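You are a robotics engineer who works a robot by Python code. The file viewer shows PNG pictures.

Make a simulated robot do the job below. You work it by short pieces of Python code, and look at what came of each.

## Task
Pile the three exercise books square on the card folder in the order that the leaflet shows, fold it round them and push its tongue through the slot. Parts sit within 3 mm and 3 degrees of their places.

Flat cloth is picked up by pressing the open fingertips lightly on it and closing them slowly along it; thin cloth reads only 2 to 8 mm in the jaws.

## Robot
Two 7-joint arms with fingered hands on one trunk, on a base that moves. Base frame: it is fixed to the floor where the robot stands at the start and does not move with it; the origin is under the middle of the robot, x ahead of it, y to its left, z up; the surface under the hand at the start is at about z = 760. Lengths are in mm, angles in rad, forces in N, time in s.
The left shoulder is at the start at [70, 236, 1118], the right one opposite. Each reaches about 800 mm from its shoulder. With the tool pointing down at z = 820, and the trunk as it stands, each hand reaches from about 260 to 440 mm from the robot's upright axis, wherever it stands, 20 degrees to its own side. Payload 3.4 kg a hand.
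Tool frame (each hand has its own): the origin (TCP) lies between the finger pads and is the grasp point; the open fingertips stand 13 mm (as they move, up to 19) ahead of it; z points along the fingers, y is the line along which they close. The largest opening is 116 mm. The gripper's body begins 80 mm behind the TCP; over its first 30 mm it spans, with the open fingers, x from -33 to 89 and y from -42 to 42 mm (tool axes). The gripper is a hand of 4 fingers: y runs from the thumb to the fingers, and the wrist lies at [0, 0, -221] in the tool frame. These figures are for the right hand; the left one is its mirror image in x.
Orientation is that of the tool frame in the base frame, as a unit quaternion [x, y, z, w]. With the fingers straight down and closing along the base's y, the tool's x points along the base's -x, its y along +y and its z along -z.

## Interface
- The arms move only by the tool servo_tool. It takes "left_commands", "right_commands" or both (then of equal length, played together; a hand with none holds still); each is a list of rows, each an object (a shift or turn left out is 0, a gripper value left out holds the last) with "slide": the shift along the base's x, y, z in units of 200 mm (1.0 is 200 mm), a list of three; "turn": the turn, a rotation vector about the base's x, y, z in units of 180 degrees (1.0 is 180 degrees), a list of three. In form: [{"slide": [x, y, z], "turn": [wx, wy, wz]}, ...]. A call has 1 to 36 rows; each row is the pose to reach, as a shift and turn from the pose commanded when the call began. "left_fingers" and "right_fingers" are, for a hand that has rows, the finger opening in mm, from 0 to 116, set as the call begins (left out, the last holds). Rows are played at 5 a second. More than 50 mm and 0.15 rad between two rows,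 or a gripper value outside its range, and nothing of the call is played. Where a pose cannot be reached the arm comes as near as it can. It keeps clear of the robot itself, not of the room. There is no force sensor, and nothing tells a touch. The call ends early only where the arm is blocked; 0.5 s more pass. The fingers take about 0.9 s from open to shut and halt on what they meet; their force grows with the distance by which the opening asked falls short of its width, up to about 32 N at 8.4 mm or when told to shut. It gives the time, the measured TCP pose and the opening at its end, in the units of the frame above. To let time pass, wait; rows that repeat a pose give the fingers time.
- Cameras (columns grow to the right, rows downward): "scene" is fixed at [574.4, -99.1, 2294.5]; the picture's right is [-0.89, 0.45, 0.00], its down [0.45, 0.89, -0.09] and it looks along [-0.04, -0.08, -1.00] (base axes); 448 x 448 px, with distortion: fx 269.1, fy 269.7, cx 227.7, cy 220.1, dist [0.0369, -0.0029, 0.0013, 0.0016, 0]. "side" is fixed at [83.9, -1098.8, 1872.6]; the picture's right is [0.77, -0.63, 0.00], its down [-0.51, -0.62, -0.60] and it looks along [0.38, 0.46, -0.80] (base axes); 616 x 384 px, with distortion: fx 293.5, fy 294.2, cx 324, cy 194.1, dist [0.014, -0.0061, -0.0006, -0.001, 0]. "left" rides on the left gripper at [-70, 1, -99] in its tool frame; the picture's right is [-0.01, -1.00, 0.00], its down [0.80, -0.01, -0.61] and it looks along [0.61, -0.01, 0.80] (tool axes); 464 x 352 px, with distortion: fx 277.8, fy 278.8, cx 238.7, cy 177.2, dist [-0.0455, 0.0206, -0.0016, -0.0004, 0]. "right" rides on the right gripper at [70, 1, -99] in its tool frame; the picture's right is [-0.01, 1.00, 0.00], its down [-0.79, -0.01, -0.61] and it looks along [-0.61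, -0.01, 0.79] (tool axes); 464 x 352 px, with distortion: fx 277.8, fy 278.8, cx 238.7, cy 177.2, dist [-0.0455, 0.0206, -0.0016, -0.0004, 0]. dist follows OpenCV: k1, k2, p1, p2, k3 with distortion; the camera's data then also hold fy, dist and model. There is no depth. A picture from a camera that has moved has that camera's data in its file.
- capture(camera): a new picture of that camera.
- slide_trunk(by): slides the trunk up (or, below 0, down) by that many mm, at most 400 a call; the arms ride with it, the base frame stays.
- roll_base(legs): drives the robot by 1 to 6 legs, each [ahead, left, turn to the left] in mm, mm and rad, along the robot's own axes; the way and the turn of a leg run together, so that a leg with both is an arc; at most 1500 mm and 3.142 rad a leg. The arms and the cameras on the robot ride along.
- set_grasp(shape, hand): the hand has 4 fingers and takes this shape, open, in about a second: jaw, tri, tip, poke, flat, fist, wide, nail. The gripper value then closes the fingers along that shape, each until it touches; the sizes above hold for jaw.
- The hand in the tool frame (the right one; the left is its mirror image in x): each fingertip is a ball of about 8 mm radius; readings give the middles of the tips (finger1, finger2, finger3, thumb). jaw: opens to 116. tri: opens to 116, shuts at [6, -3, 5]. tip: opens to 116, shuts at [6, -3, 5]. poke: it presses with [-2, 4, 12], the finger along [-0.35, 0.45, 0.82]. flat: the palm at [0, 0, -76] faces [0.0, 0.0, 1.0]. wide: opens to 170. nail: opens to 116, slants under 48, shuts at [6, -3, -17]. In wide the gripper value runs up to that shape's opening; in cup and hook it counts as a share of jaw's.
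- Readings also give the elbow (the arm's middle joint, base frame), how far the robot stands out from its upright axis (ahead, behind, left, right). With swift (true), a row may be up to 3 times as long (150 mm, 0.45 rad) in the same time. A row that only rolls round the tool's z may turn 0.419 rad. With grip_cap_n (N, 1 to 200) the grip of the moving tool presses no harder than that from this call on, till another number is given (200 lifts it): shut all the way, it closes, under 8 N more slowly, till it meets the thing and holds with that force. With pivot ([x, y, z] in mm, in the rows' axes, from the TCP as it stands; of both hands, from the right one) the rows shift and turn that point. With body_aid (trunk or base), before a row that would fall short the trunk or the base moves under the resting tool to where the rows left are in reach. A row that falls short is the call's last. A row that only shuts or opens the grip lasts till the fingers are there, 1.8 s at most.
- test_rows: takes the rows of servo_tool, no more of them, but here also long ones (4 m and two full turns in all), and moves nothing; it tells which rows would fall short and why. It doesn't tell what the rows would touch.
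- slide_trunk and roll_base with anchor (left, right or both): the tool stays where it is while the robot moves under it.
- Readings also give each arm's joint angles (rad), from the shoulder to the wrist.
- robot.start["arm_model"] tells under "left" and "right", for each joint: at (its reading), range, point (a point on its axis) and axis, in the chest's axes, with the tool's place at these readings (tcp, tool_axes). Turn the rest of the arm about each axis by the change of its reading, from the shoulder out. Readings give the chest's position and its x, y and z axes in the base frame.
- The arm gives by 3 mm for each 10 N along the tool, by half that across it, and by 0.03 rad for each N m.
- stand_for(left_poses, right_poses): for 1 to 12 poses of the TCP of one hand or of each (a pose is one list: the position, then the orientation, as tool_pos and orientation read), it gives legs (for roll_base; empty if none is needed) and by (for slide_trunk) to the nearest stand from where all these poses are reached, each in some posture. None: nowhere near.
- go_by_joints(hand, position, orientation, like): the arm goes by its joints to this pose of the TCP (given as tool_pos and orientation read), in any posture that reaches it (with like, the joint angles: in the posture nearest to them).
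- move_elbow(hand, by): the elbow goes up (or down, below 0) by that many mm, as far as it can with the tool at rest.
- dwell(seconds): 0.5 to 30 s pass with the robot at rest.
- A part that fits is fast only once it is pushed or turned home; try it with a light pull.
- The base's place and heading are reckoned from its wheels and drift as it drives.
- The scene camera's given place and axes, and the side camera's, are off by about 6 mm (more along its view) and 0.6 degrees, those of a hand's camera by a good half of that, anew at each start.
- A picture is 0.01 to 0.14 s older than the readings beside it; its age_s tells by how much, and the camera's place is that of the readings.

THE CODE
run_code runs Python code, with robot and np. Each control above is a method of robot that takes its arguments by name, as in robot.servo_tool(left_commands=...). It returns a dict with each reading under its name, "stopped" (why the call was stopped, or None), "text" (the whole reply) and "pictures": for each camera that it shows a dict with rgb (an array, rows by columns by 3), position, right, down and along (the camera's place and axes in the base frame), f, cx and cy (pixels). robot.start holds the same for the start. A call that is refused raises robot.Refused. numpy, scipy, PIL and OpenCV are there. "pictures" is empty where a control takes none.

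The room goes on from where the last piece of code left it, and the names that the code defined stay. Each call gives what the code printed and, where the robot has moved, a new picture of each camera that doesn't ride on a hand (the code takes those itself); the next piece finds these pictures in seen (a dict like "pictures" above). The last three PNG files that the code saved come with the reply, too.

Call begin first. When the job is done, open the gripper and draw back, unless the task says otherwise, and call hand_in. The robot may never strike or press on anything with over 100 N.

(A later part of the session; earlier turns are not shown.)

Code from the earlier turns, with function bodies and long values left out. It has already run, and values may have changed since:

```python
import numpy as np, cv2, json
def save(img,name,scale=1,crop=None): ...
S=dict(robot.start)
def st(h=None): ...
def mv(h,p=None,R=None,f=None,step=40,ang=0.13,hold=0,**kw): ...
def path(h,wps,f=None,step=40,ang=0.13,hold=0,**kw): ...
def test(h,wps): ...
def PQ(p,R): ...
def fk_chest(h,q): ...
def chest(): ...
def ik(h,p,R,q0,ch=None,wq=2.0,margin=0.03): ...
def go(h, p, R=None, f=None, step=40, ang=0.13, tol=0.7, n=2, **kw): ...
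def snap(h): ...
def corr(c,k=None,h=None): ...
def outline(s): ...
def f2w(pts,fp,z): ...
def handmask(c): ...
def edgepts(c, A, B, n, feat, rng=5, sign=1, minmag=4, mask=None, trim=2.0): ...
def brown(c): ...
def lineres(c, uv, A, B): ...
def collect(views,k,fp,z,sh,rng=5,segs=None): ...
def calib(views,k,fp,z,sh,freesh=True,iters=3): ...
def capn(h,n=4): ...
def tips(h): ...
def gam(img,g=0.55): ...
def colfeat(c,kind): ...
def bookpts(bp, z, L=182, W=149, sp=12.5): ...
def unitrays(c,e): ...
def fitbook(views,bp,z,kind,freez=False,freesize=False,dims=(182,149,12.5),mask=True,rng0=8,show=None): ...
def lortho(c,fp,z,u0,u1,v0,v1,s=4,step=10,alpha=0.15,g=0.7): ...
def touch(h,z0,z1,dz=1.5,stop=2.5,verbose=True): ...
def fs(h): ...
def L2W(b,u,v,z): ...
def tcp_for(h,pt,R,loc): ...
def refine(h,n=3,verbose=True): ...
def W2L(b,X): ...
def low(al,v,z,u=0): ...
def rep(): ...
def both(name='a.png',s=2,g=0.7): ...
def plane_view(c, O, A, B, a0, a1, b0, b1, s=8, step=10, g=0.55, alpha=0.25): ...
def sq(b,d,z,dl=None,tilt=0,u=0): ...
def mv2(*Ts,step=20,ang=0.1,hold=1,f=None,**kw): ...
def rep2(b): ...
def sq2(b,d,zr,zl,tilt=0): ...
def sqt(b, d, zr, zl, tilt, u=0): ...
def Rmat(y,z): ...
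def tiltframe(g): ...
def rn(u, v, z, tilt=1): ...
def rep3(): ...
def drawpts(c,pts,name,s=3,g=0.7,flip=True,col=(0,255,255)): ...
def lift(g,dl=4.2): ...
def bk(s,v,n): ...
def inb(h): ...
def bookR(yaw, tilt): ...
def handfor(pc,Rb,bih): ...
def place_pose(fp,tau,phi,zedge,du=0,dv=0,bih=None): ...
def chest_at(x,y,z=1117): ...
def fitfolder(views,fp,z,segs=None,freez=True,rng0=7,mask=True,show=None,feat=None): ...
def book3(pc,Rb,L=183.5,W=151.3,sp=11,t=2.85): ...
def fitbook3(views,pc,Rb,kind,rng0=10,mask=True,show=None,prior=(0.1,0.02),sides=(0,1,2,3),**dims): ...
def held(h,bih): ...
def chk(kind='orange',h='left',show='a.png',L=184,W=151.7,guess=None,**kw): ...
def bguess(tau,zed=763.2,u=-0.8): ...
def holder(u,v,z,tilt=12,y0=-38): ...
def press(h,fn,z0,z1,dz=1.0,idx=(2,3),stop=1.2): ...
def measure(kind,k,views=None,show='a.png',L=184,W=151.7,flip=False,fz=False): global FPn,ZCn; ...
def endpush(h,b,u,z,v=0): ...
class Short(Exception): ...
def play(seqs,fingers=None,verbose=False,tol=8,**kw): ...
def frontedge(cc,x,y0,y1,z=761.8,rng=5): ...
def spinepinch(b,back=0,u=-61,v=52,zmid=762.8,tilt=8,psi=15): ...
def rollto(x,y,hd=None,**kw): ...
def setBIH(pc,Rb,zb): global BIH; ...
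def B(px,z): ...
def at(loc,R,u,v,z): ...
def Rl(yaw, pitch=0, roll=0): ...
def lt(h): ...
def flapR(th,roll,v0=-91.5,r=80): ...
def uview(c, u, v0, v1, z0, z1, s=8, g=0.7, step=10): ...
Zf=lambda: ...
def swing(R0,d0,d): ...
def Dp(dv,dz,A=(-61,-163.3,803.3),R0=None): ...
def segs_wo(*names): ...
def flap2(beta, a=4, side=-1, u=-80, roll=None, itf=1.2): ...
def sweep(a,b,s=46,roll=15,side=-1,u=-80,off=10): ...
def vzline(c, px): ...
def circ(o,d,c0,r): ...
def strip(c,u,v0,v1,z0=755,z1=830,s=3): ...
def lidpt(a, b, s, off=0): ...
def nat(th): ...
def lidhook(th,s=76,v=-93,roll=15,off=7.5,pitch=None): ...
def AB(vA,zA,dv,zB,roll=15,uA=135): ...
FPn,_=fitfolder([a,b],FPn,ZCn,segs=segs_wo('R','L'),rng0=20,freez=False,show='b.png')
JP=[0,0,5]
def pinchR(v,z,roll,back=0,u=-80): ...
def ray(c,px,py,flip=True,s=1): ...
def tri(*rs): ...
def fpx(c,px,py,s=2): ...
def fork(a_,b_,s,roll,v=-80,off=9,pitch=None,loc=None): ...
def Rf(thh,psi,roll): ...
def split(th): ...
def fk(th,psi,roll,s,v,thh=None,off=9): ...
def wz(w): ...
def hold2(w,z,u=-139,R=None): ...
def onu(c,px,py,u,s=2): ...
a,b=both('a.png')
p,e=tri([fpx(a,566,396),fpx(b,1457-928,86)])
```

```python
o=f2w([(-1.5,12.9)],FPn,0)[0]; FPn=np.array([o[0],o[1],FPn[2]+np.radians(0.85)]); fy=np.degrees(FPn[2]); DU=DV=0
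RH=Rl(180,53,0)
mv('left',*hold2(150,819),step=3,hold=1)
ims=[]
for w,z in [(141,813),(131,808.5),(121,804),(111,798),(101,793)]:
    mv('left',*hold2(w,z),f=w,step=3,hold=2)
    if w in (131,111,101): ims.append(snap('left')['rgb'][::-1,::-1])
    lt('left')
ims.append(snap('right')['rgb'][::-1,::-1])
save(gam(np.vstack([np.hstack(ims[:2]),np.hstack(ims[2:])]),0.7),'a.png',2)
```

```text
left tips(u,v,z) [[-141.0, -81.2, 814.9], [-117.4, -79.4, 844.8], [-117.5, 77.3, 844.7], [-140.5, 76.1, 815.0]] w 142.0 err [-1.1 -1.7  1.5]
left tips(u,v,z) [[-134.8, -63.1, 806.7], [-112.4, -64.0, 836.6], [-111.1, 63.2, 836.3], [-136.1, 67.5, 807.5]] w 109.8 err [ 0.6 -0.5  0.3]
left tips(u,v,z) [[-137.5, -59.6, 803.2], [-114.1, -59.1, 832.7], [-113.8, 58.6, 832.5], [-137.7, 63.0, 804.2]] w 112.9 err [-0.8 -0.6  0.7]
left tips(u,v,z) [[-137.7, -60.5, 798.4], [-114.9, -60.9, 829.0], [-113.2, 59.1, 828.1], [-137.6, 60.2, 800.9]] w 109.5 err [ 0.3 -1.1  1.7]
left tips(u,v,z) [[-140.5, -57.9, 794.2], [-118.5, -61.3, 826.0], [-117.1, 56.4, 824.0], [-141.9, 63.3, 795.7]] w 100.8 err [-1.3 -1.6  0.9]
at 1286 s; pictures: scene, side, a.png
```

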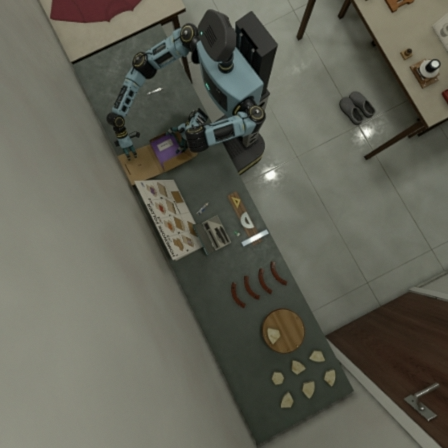

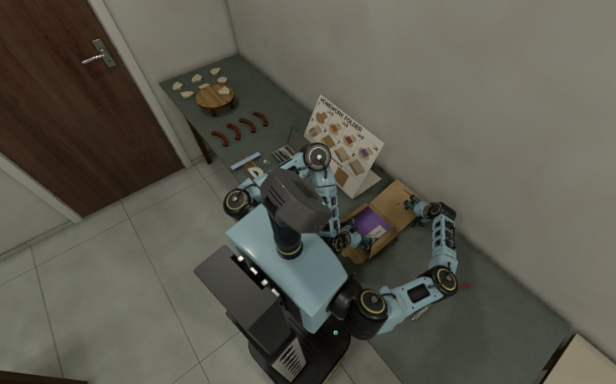

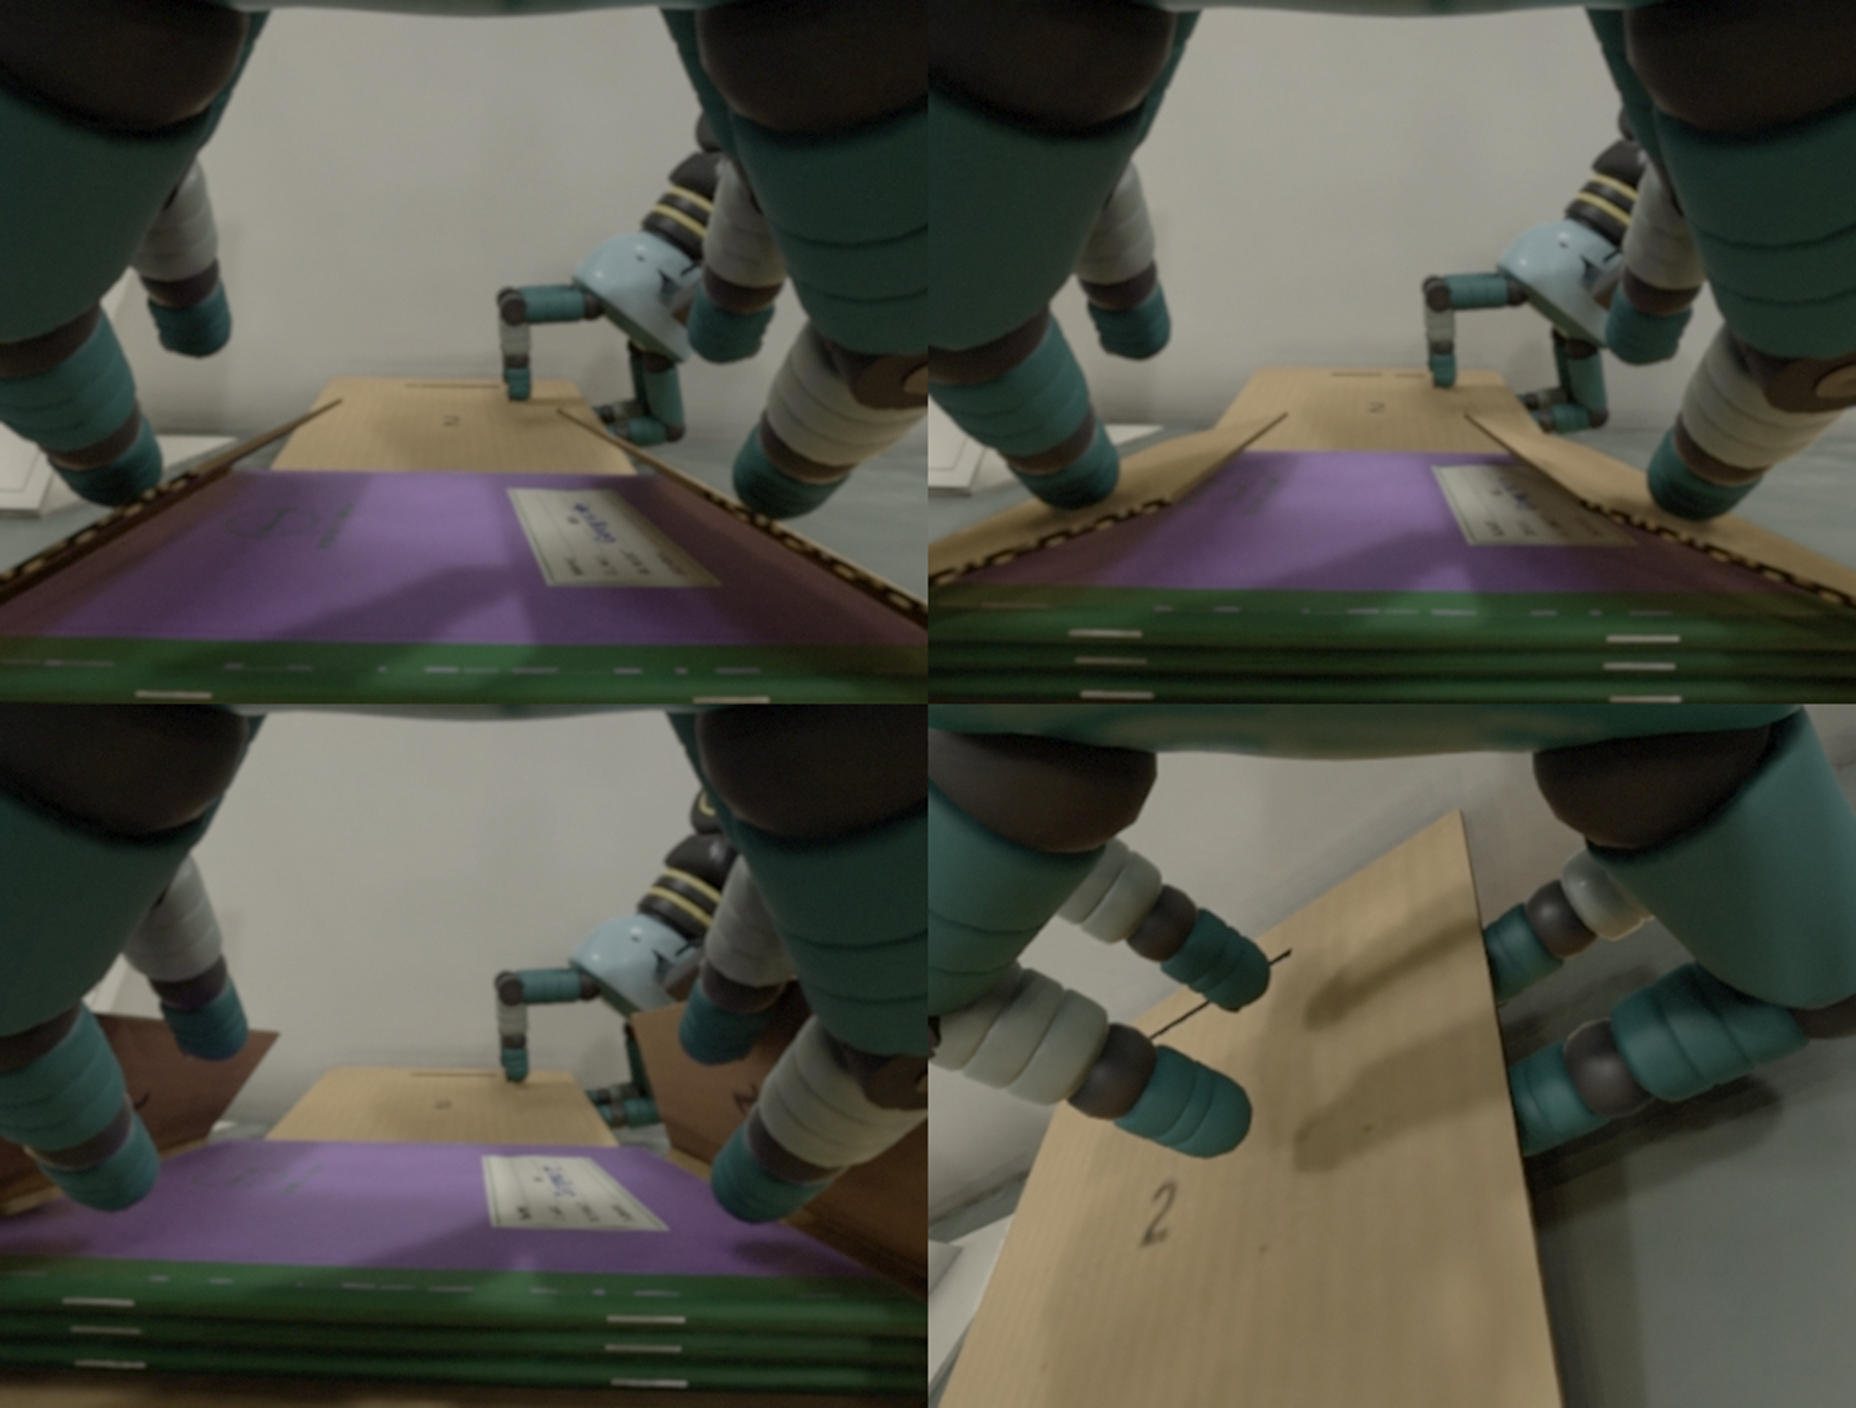

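```python
mv('left',*hold2(101,797),step=3,hold=0)
mv('left',f=70,hold=5,grip_cap_n=3)
lt('left')
mv('left',*hold2(101,848),step=8,hold=1)
mv('left',*hold2(150,848),f=150,step=8,hold=4)
mv('left',*hold2(150,826),step=6,hold=2)
lt('left'); lt('right'); a,b=both('a.png')
```

```text
left tips(u,v,z) [[-137.1, -43.8, 797.5], [-115.2, -45.1, 827.4], [-114.1, 41.5, 827.2], [-137.8, 41.1, 797.2]] w 70.5 err [ 1.1 -1.5  0.3]
left tips(u,v,z) [[-138.0, -83.1, 828.0], [-115.0, -83.2, 858.0], [-114.0, 82.6, 857.5], [-136.9, 82.1, 827.5]] w 149.2 err [ 2.1 -0.6  1.2]
right tips(u,v,z) [[97.7, -41.1, 807.9], [134.0, -40.7, 815.7], [141.7, -86.7, 784.1], [104.4, -86.7, 775.4]] w 47.0 err [-1.  -1.1  0.3]
at 1294 s; pictures: scene, side, a.png
```

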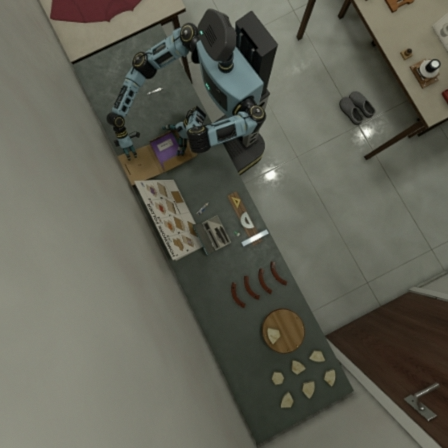

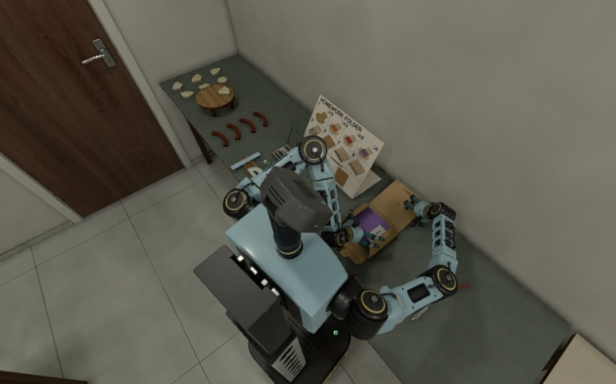

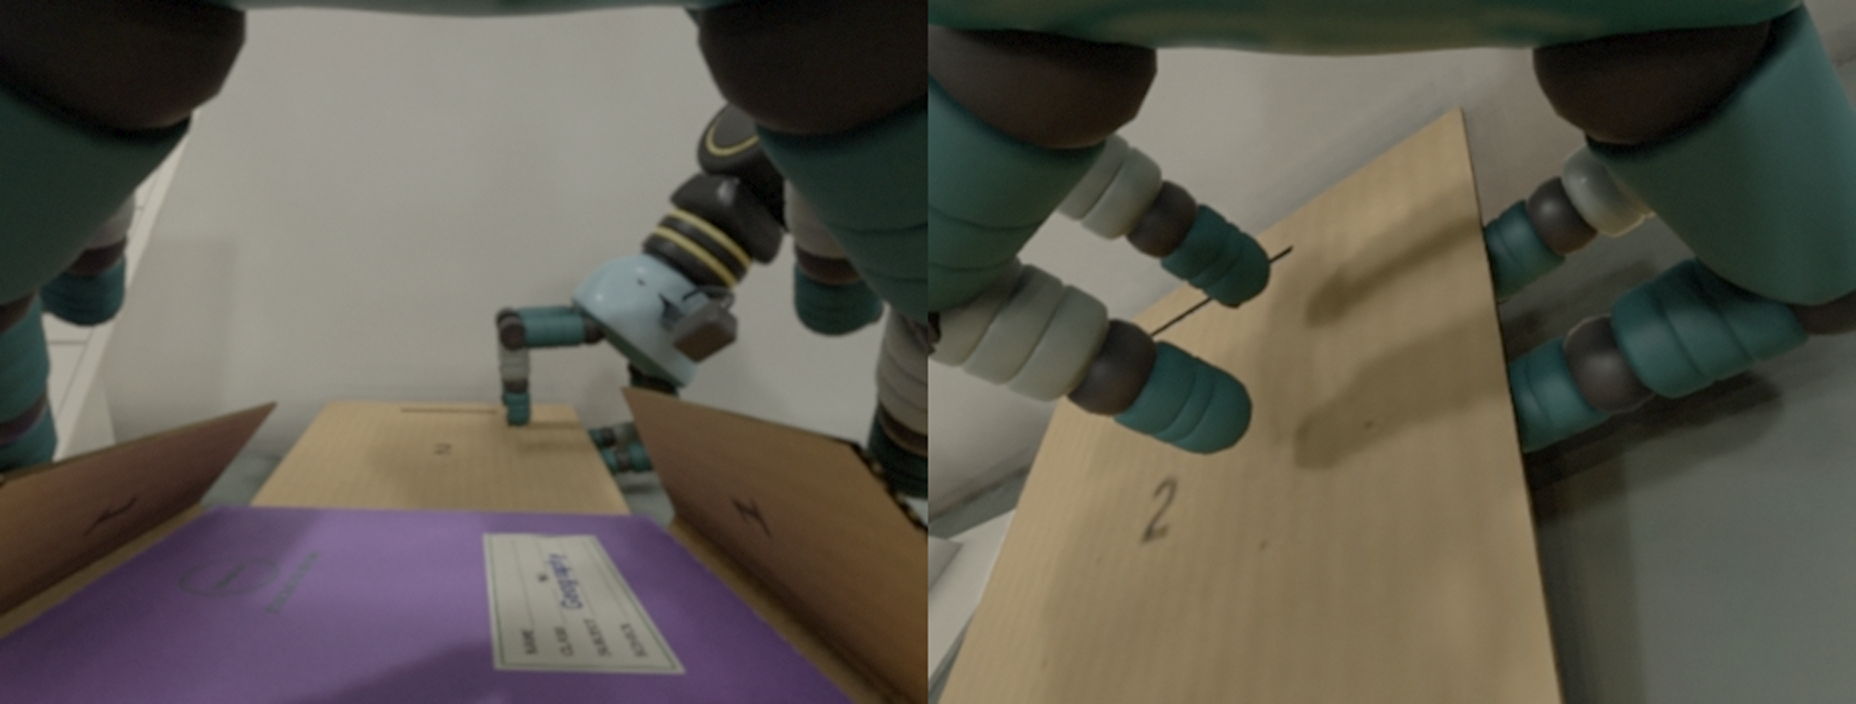

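```python
print('L back',onu(a,276,402,-16),'R back',onu(a,623,388,-16))
print('L front',onu(a,8,478,-146),'R front',onu(a,855,441,-146))
print('lid corners',onu(a,328,402,190),onu(a,575,405,190))
path('left',[hold2(150,862,-150,Rl(180,30,0)),at(JP,Rl(180,0,0),-165,0,868)],step=15,ang=0.08,hold=2)
a,b=both('a.png'); ca=corr(a)
save(np.hstack([lortho(ca,FPn,781,-200,30,-120,120,4),lortho(ca,FPn,763.7,-200,30,-120,120,4)]),'b.png',1)
```

```text
L back [-16.   69.6 825.6] R back [-16.  -70.2 832.7]
L front [-146.    75.1  825.2] R front [-146.   -69.4  833. ]
lid corners [190.   93.7 805.4] [190.  -97.5 805. ]
at 1297 s; pictures: scene, side, a.png, b.png
```

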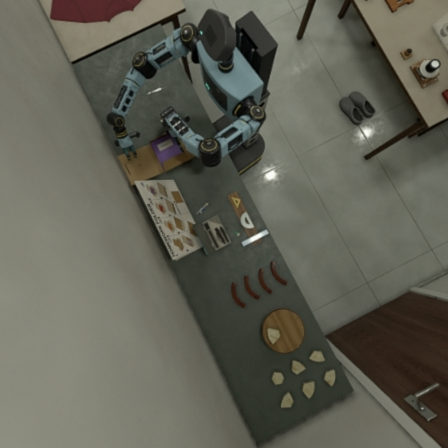

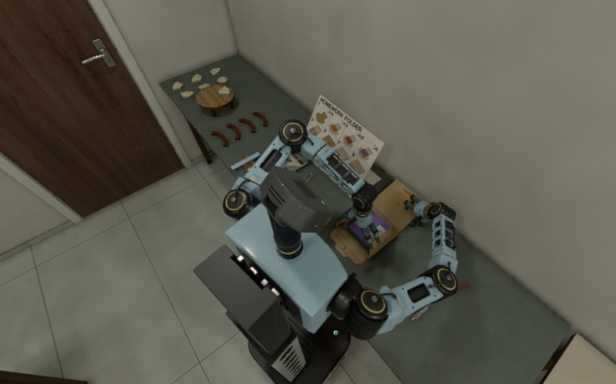

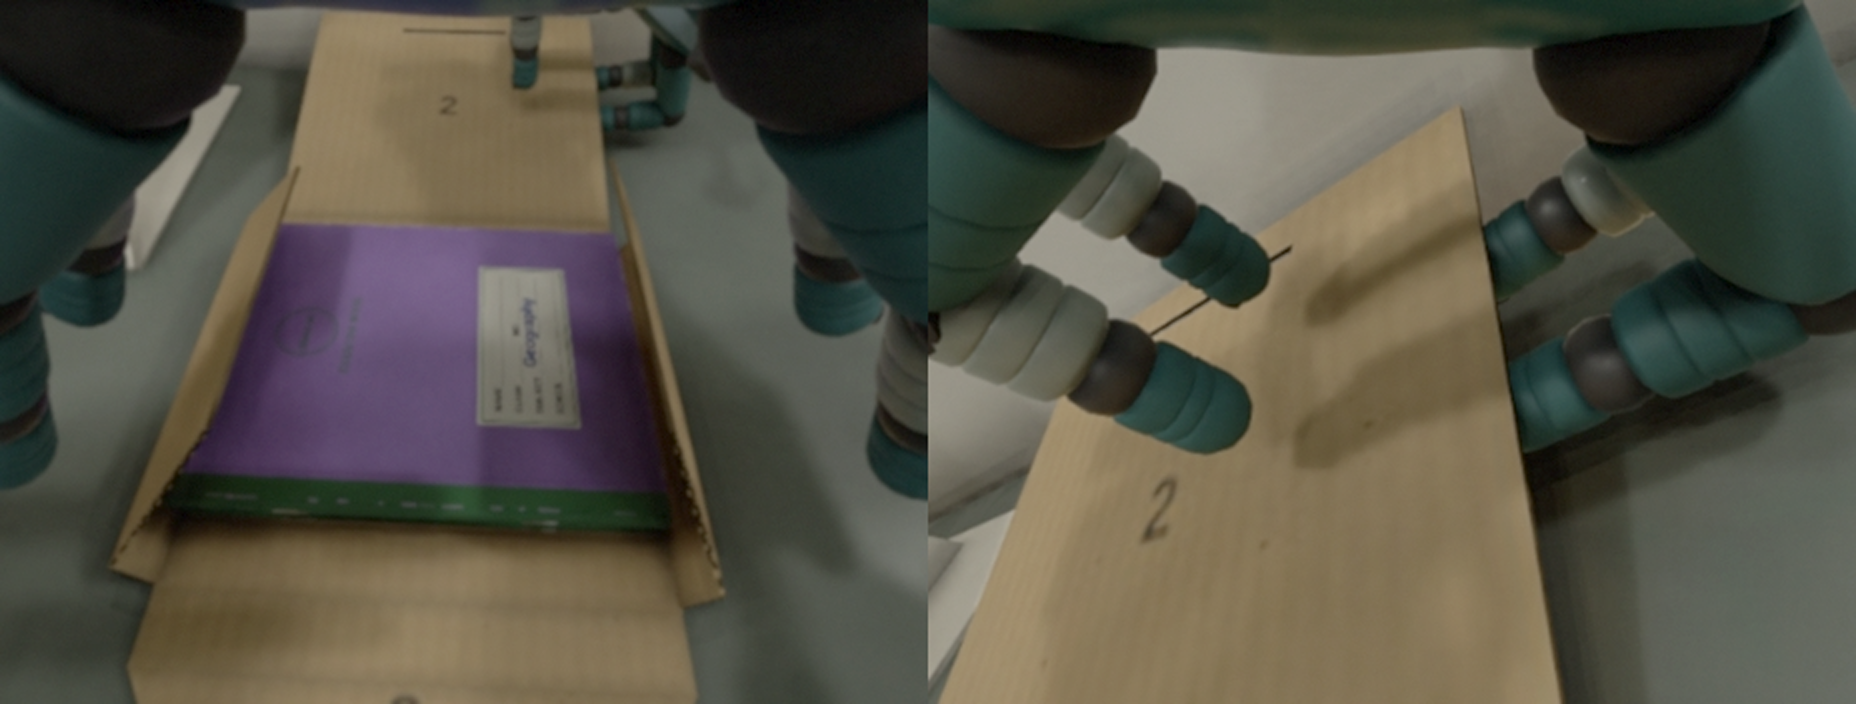

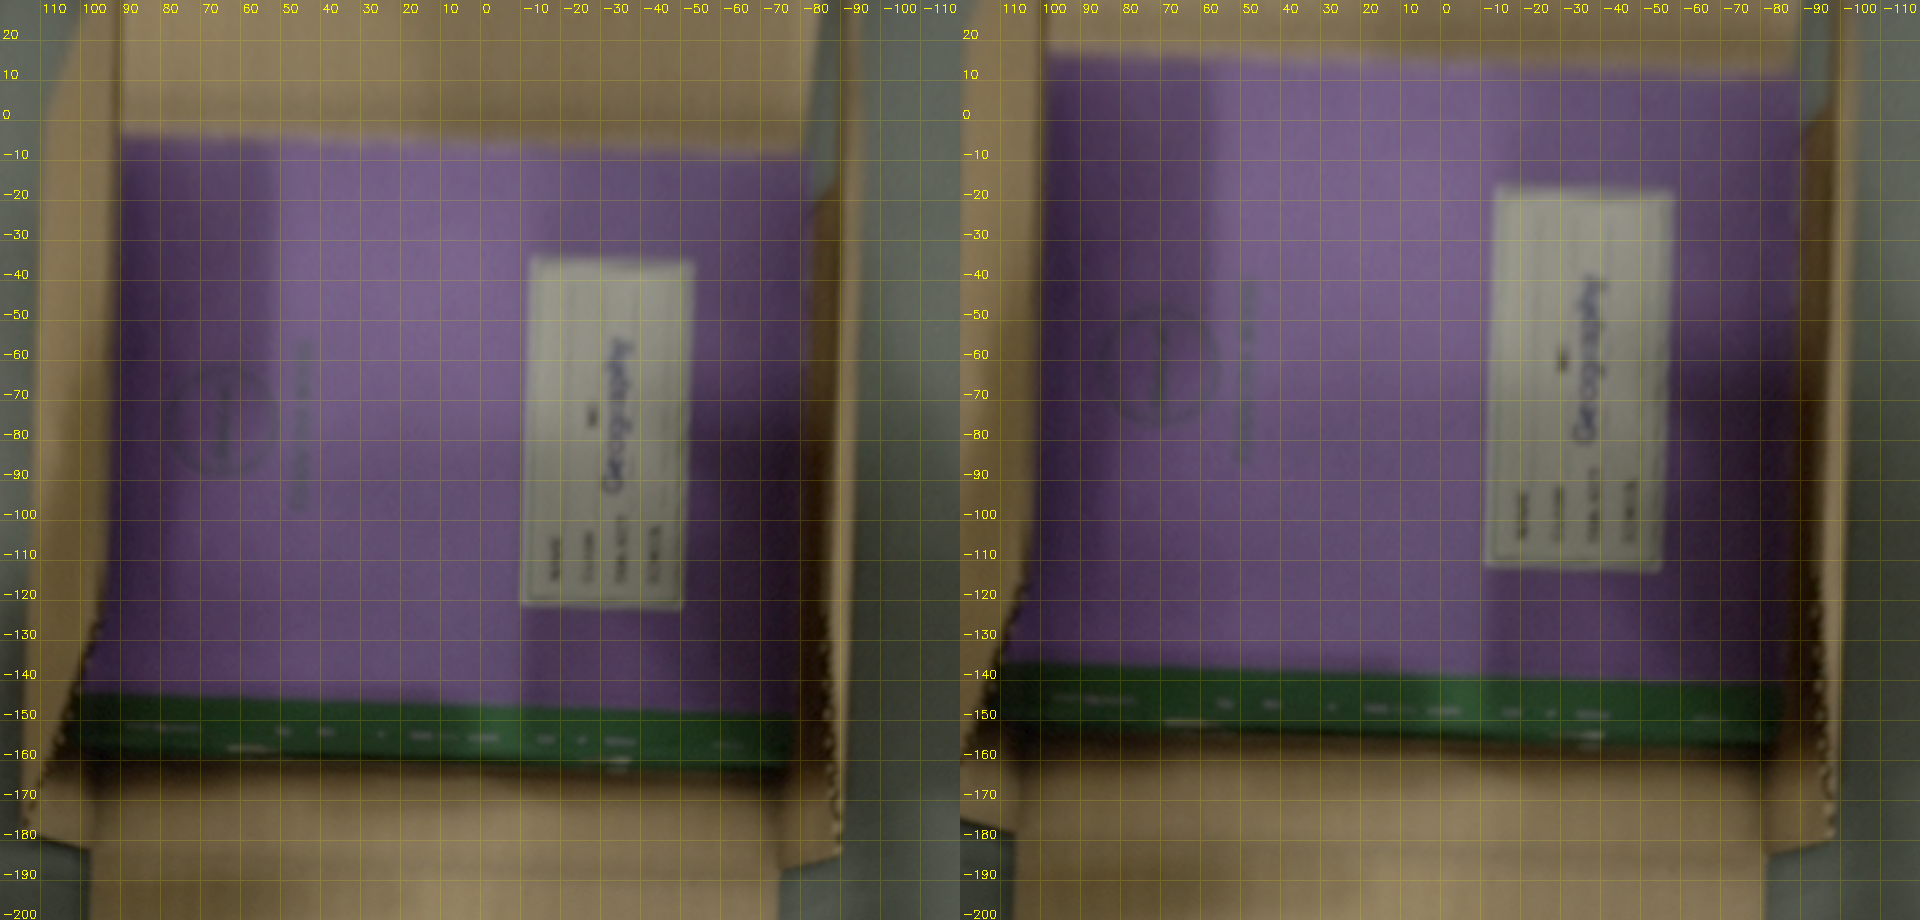

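```python
def reframe(pt_new,pt_old,dyaw):
    # the folder point pt_new (nominal) now lies at pt_old in the present frame
    global FPn,fy
    w=f2w([pt_old],FPn,0)[0][:2]; y=FPn[2]+np.radians(dyaw); c_,s_=np.cos(y),np.sin(y)
    FPn=np.array([w[0]-(c_*pt_new[0]-s_*pt_new[1]),w[1]-(s_*pt_new[0]+c_*pt_new[1]),y]); fy=np.degrees(y); print('FPn',FPn[:2],fy)
reframe((-176.1,0),(-180.5,12.2),-1.95)
RH=Rl(180,53,0)
def hold2(w,z,u=-137,R=None,v=0): return at([-19,0,wz(w)],RH if R is None else R,u,v,z)
lt('right')
path('left',[hold2(170,868,-150,Rl(180,30,0),-7),hold2(170,846,v=-7)],f=170,step=15,ang=0.08,hold=2)
mv('left',*hold2(170,824,v=-7),step=5,hold=2)
lt('left'); a,b=both('a.png')
```

```text
FPn [ 726.42 -706.12] 1.8168835047097316
right tips(u,v,z) [[103.8, -43.7, 808.0], [140.1, -42.1, 815.8], [149.3, -87.8, 784.2], [112.0, -89.1, 775.5]] w 47.0 err [-1.  -1.   0.4]
left tips(u,v,z) [[-138.0, -103.3, 824.3], [-114.8, -103.8, 855.0], [-113.8, 84.7, 853.3], [-138.4, 85.9, 823.9]] w 169.6 err [ 0.2 -1.4 -0.1]
at 1302 s; pictures: scene, side, a.png
```

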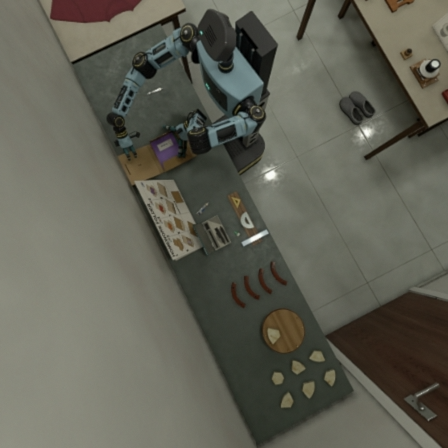

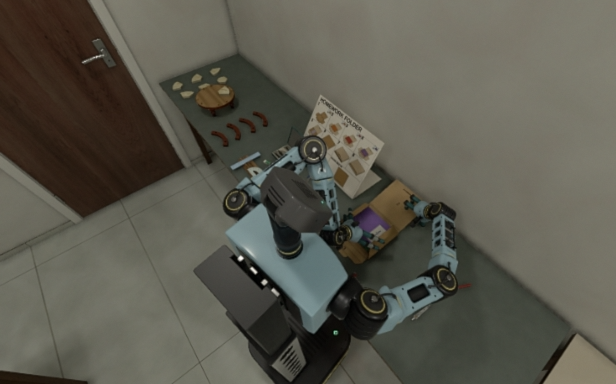

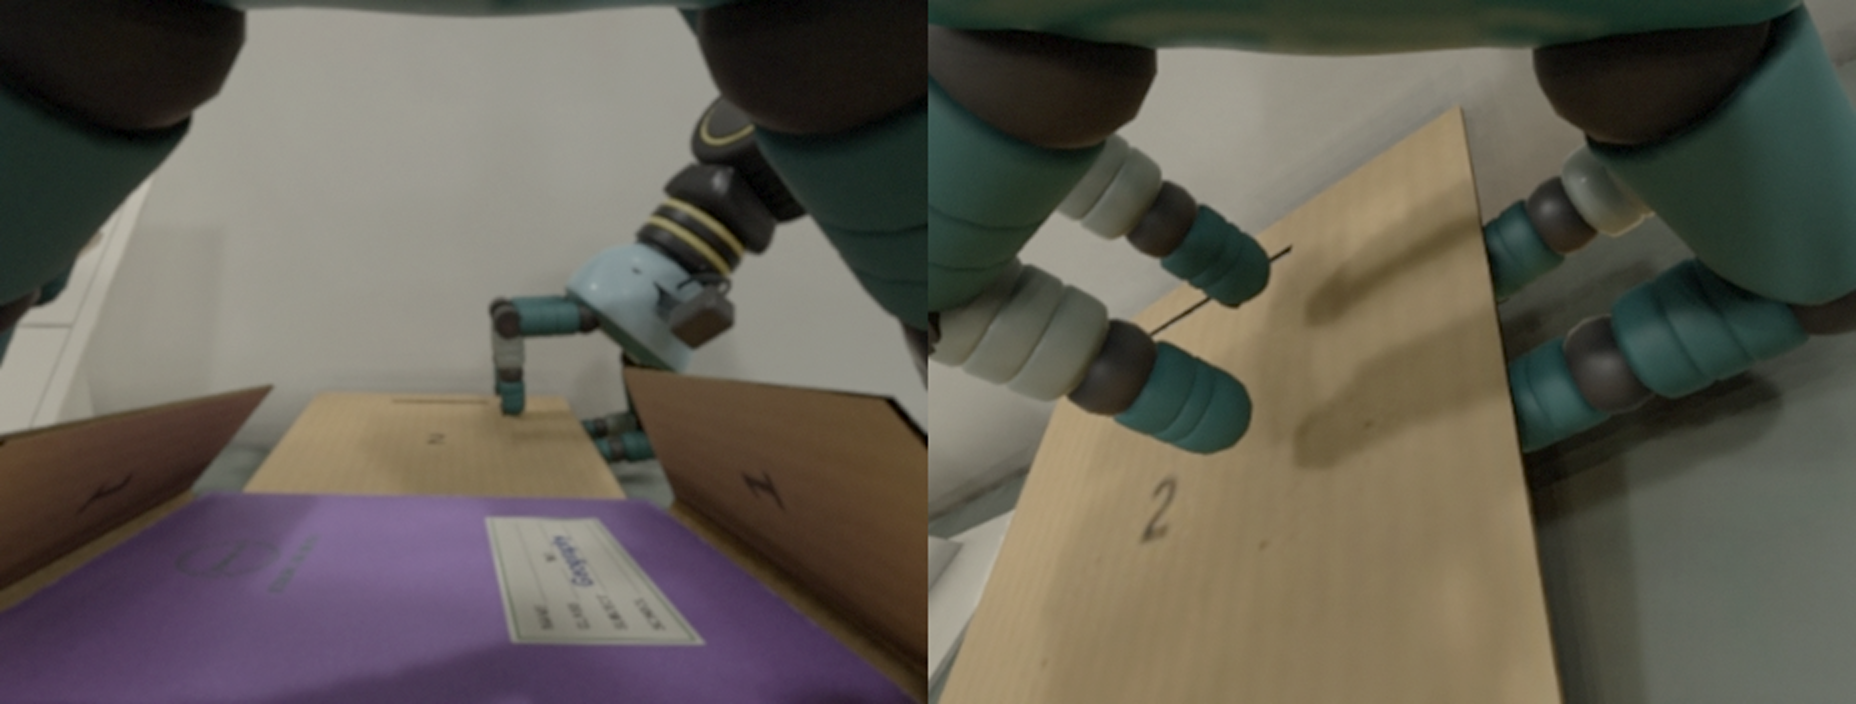

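```python
ims=[]
for w,z,v in [(158,819,-7),(146,814,-6),(134,808.5,-4),(122,802.5,-2)]:
    mv('left',*hold2(w,z,v=v),f=w,step=2,hold=3,grip_cap_n=2)
    ims.append(snap('left')['rgb'][::-1,::-1]); lt('left')
    if S['left_gripper_width']<w-8: print('overshoot'); break
ims=ims[-3:]; ims+=[snap('right')['rgb'][::-1,::-1]]*(4-len(ims))
save(gam(np.vstack([np.hstack(ims[:2]),np.hstack(ims[2:])]),0.7),'a.png',2)
```

```text
left tips(u,v,z) [[-135.8, -93.3, 817.9], [-114.5, -95.3, 849.1], [-112.8, 79.3, 848.0], [-135.8, 79.0, 817.7]] w 155.6 err [ 0.1 -0.7 -0.5]
left tips(u,v,z) [[-138.4, -86.8, 814.3], [-116.2, -89.6, 845.9], [-113.7, 71.5, 844.2], [-137.4, 72.5, 813.3]] w 146.2 err [-0.4 -1.8  0.2]
left tips(u,v,z) [[-137.3, -77.9, 809.4], [-114.9, -76.7, 838.9], [-112.8, 65.7, 839.2], [-137.3, 68.2, 808.4]] w 132.3 err [-0.7 -1.7  0.8]
left tips(u,v,z) [[-136.6, -68.8, 803.4], [-112.9, -67.7, 833.4], [-112.6, 64.2, 833.2], [-136.2, 66.5, 803.0]] w 118.8 err [ 0.4 -0.1  0.8]
at 1308 s; pictures: scene, side, a.png
```

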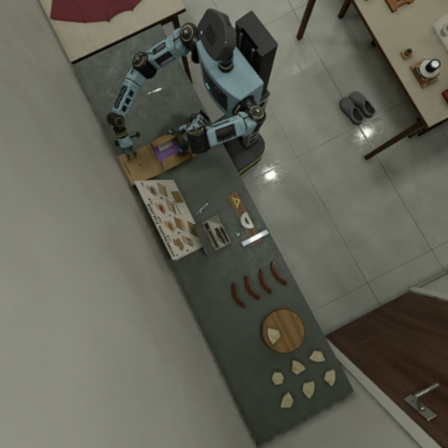

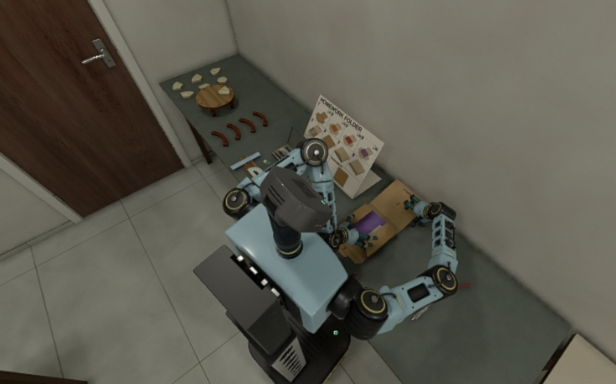

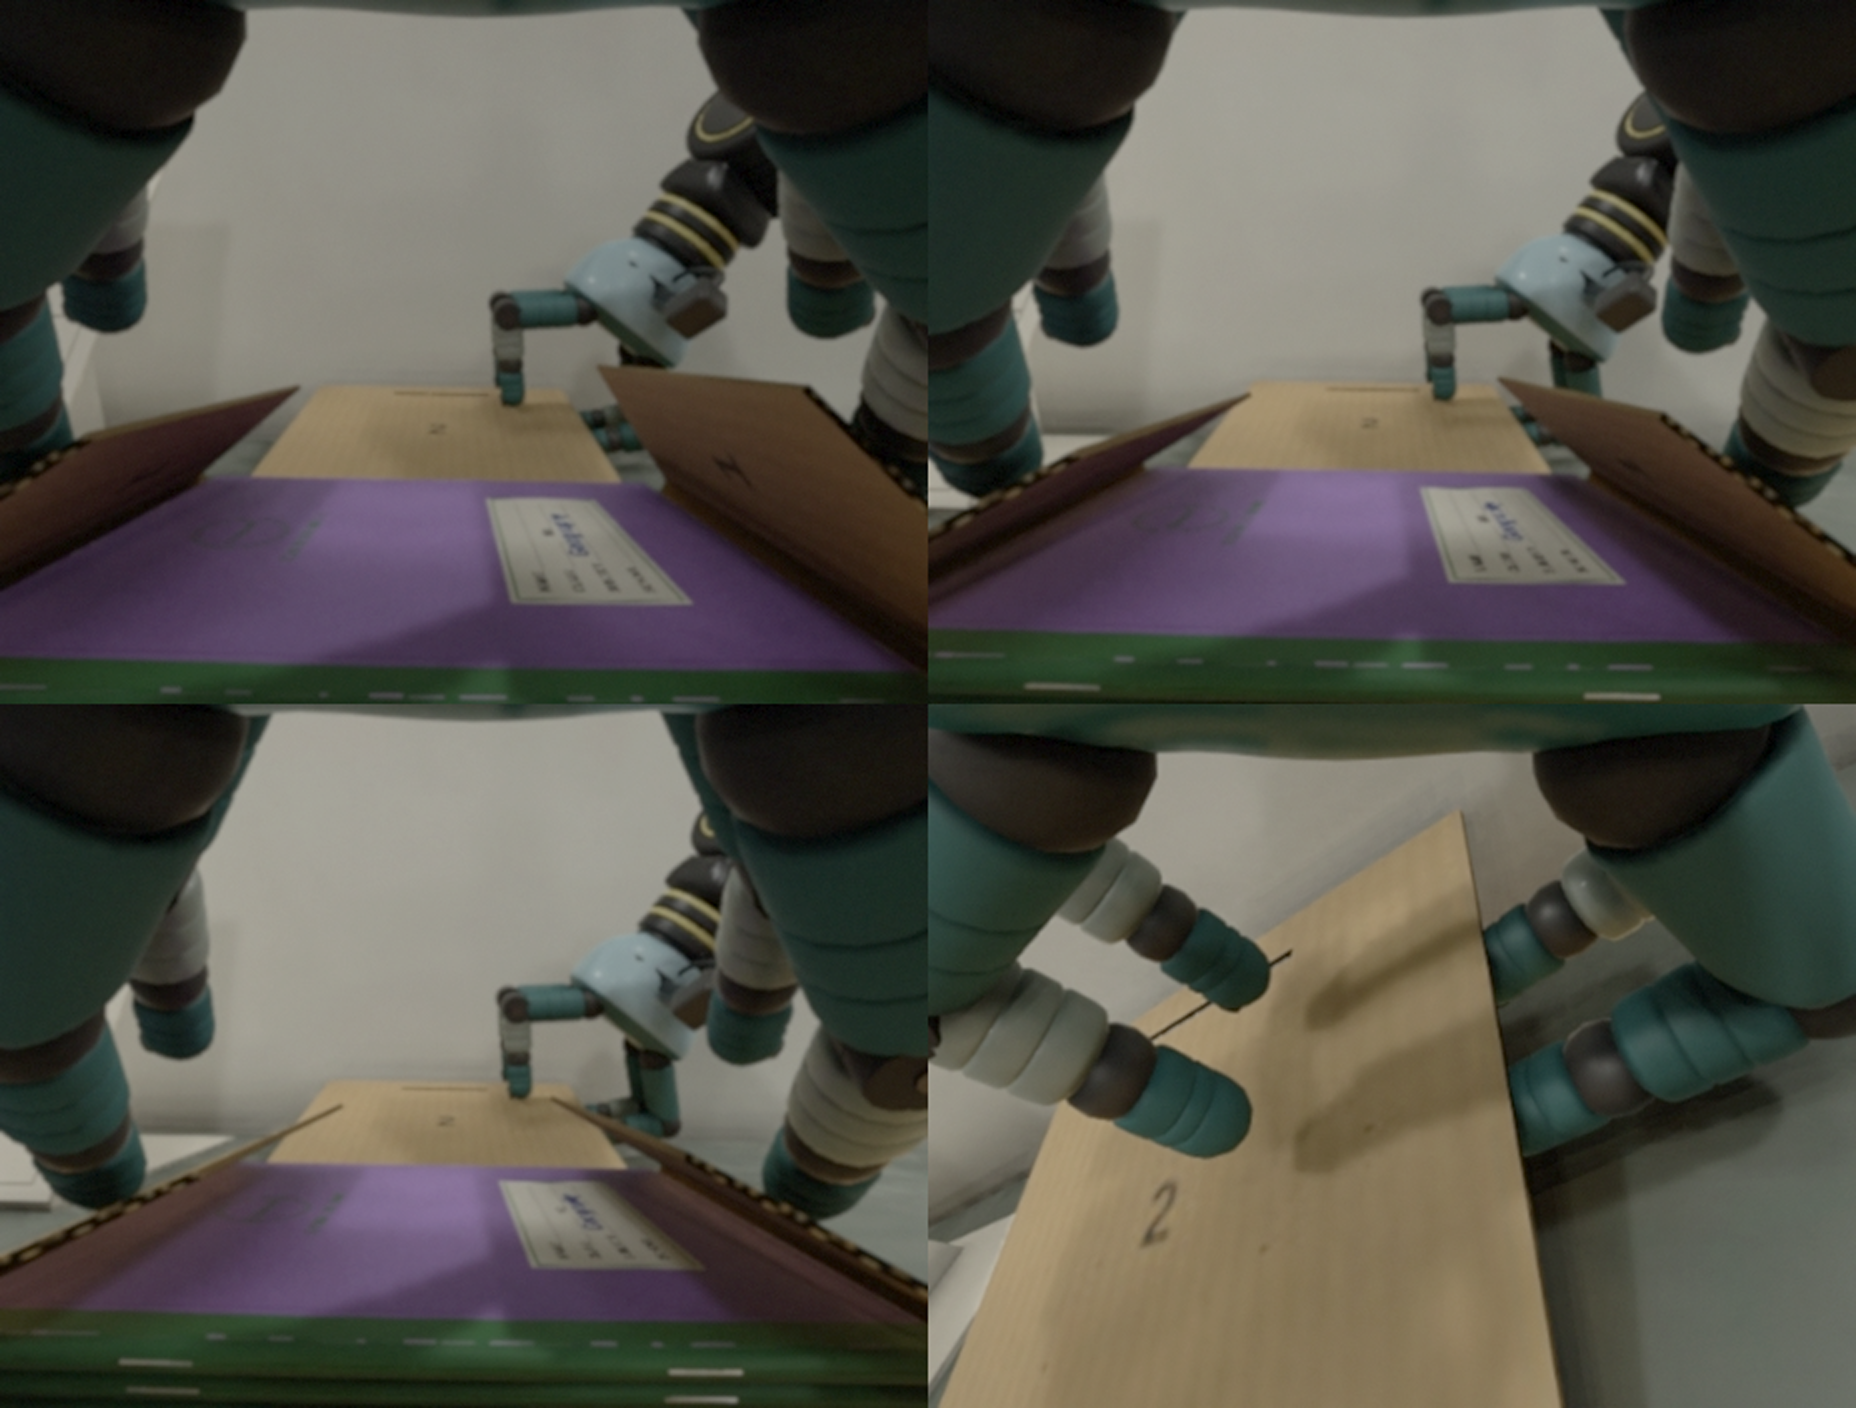

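```python
ims=[]
for w,z,v in [(113,797,-1),(106,792,0),(None,788.5,0)]:
    mv('left',*hold2(w or 106,z,v=v),f=w,step=2,hold=3,grip_cap_n=2)
    ims.append(snap('left')['rgb'][::-1,::-1]); lt('left')
    if w and S['left_gripper_width']<w-8: print('overshoot'); break
ims=ims[-3:]; ims+=[snap('right')['rgb'][::-1,::-1]]*(4-len(ims))
save(gam(np.vstack([np.hstack(ims[:2]),np.hstack(ims[2:])]),0.7),'a.png',2)
```

```text
left tips(u,v,z) [[-135.0, -64.2, 798.3], [-111.8, -65.4, 828.5], [-112.6, 61.1, 826.6], [-133.9, 62.2, 797.3]] w 112.7 err [ 1.3 -0.4  0.8]
left tips(u,v,z) [[-135.6, -60.5, 792.3], [-111.6, -58.2, 821.6], [-111.6, 57.4, 821.5], [-134.3, 60.4, 793.0]] w 107.3 err [ 1.2 -0.2  0.3]
left tips(u,v,z) [[-133.4, -59.0, 790.0], [-112.3, -58.1, 821.3], [-111.9, 59.2, 820.8], [-134.4, 60.8, 789.8]] w 106.2 err [2.2 1.  2.4]
at 1313 s; pictures: scene, side, a.png
```

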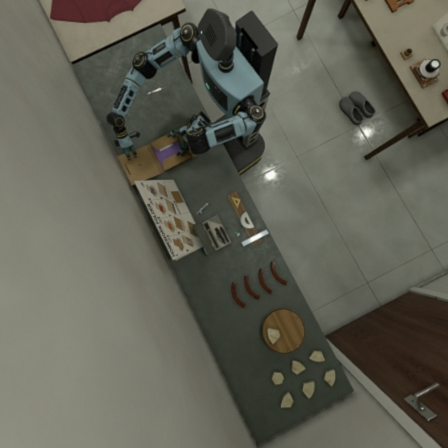

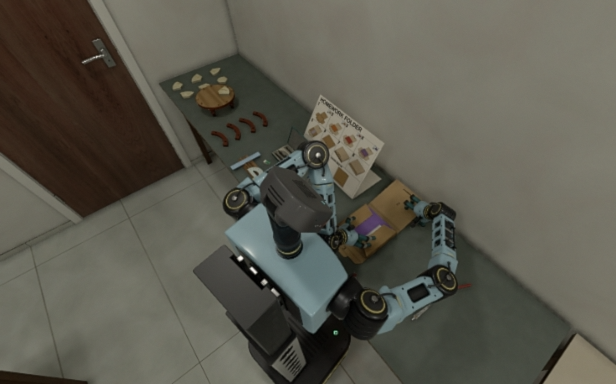

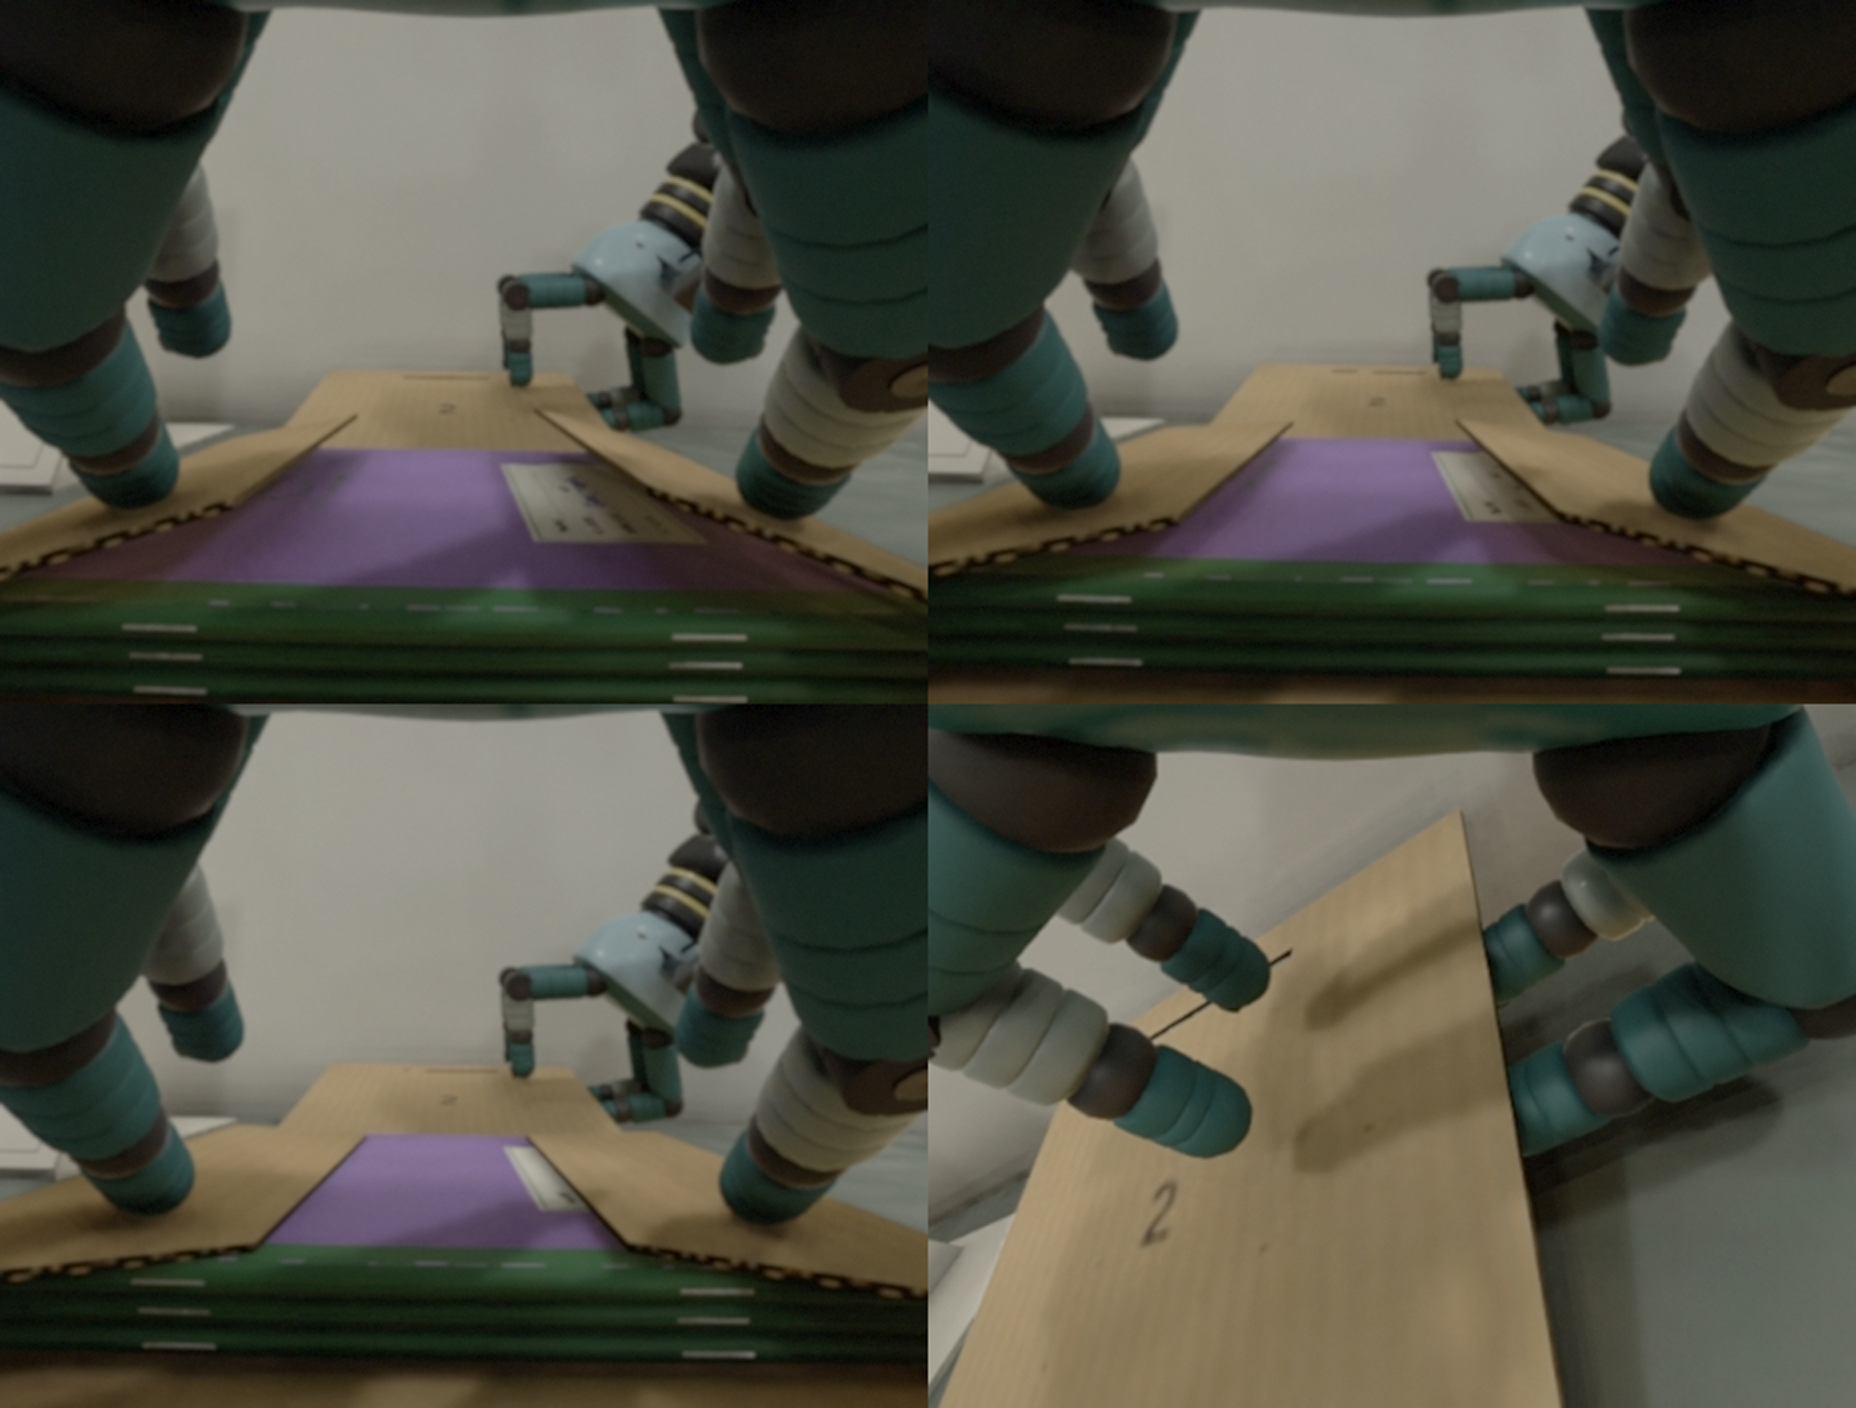

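```python
mv('left',*hold2(106,786),step=2,hold=2); lt('left')
WP=[fk(14,0,42,106,-80),fk(20,0,50,108,-74),fk(30,0,62,112,-72),fk(45,0,75,120,-70),fk(60,15,82,132,-68),fk(72,45,85,143,-60),fk(85,75,90,149,-45),fk(95,90,90,150,-25),
    fk(110,90,90,150,-10,100),fk(125,90,90,150,0,92),fk(138,90,90,150,0,82)]
r=test('right',WP)
```

```text
left tips(u,v,z) [[-136.8, -60.7, 789.3], [-114.1, -59.8, 819.5], [-113.5, 57.5, 819.1], [-134.8, 59.2, 789.0]] w 106.1 err [ 0.6 -0.7  3.1]
every row is in reach
right fingertips at the last pose, as now bent (base frame): [[565.0, -731.0, 900.0], [563.0, -693.0, 900.0], [620.0, -692.0, 893.0], [621.0, -730.0, 893.0]]
at 1314 s; pictures: scene, side
```

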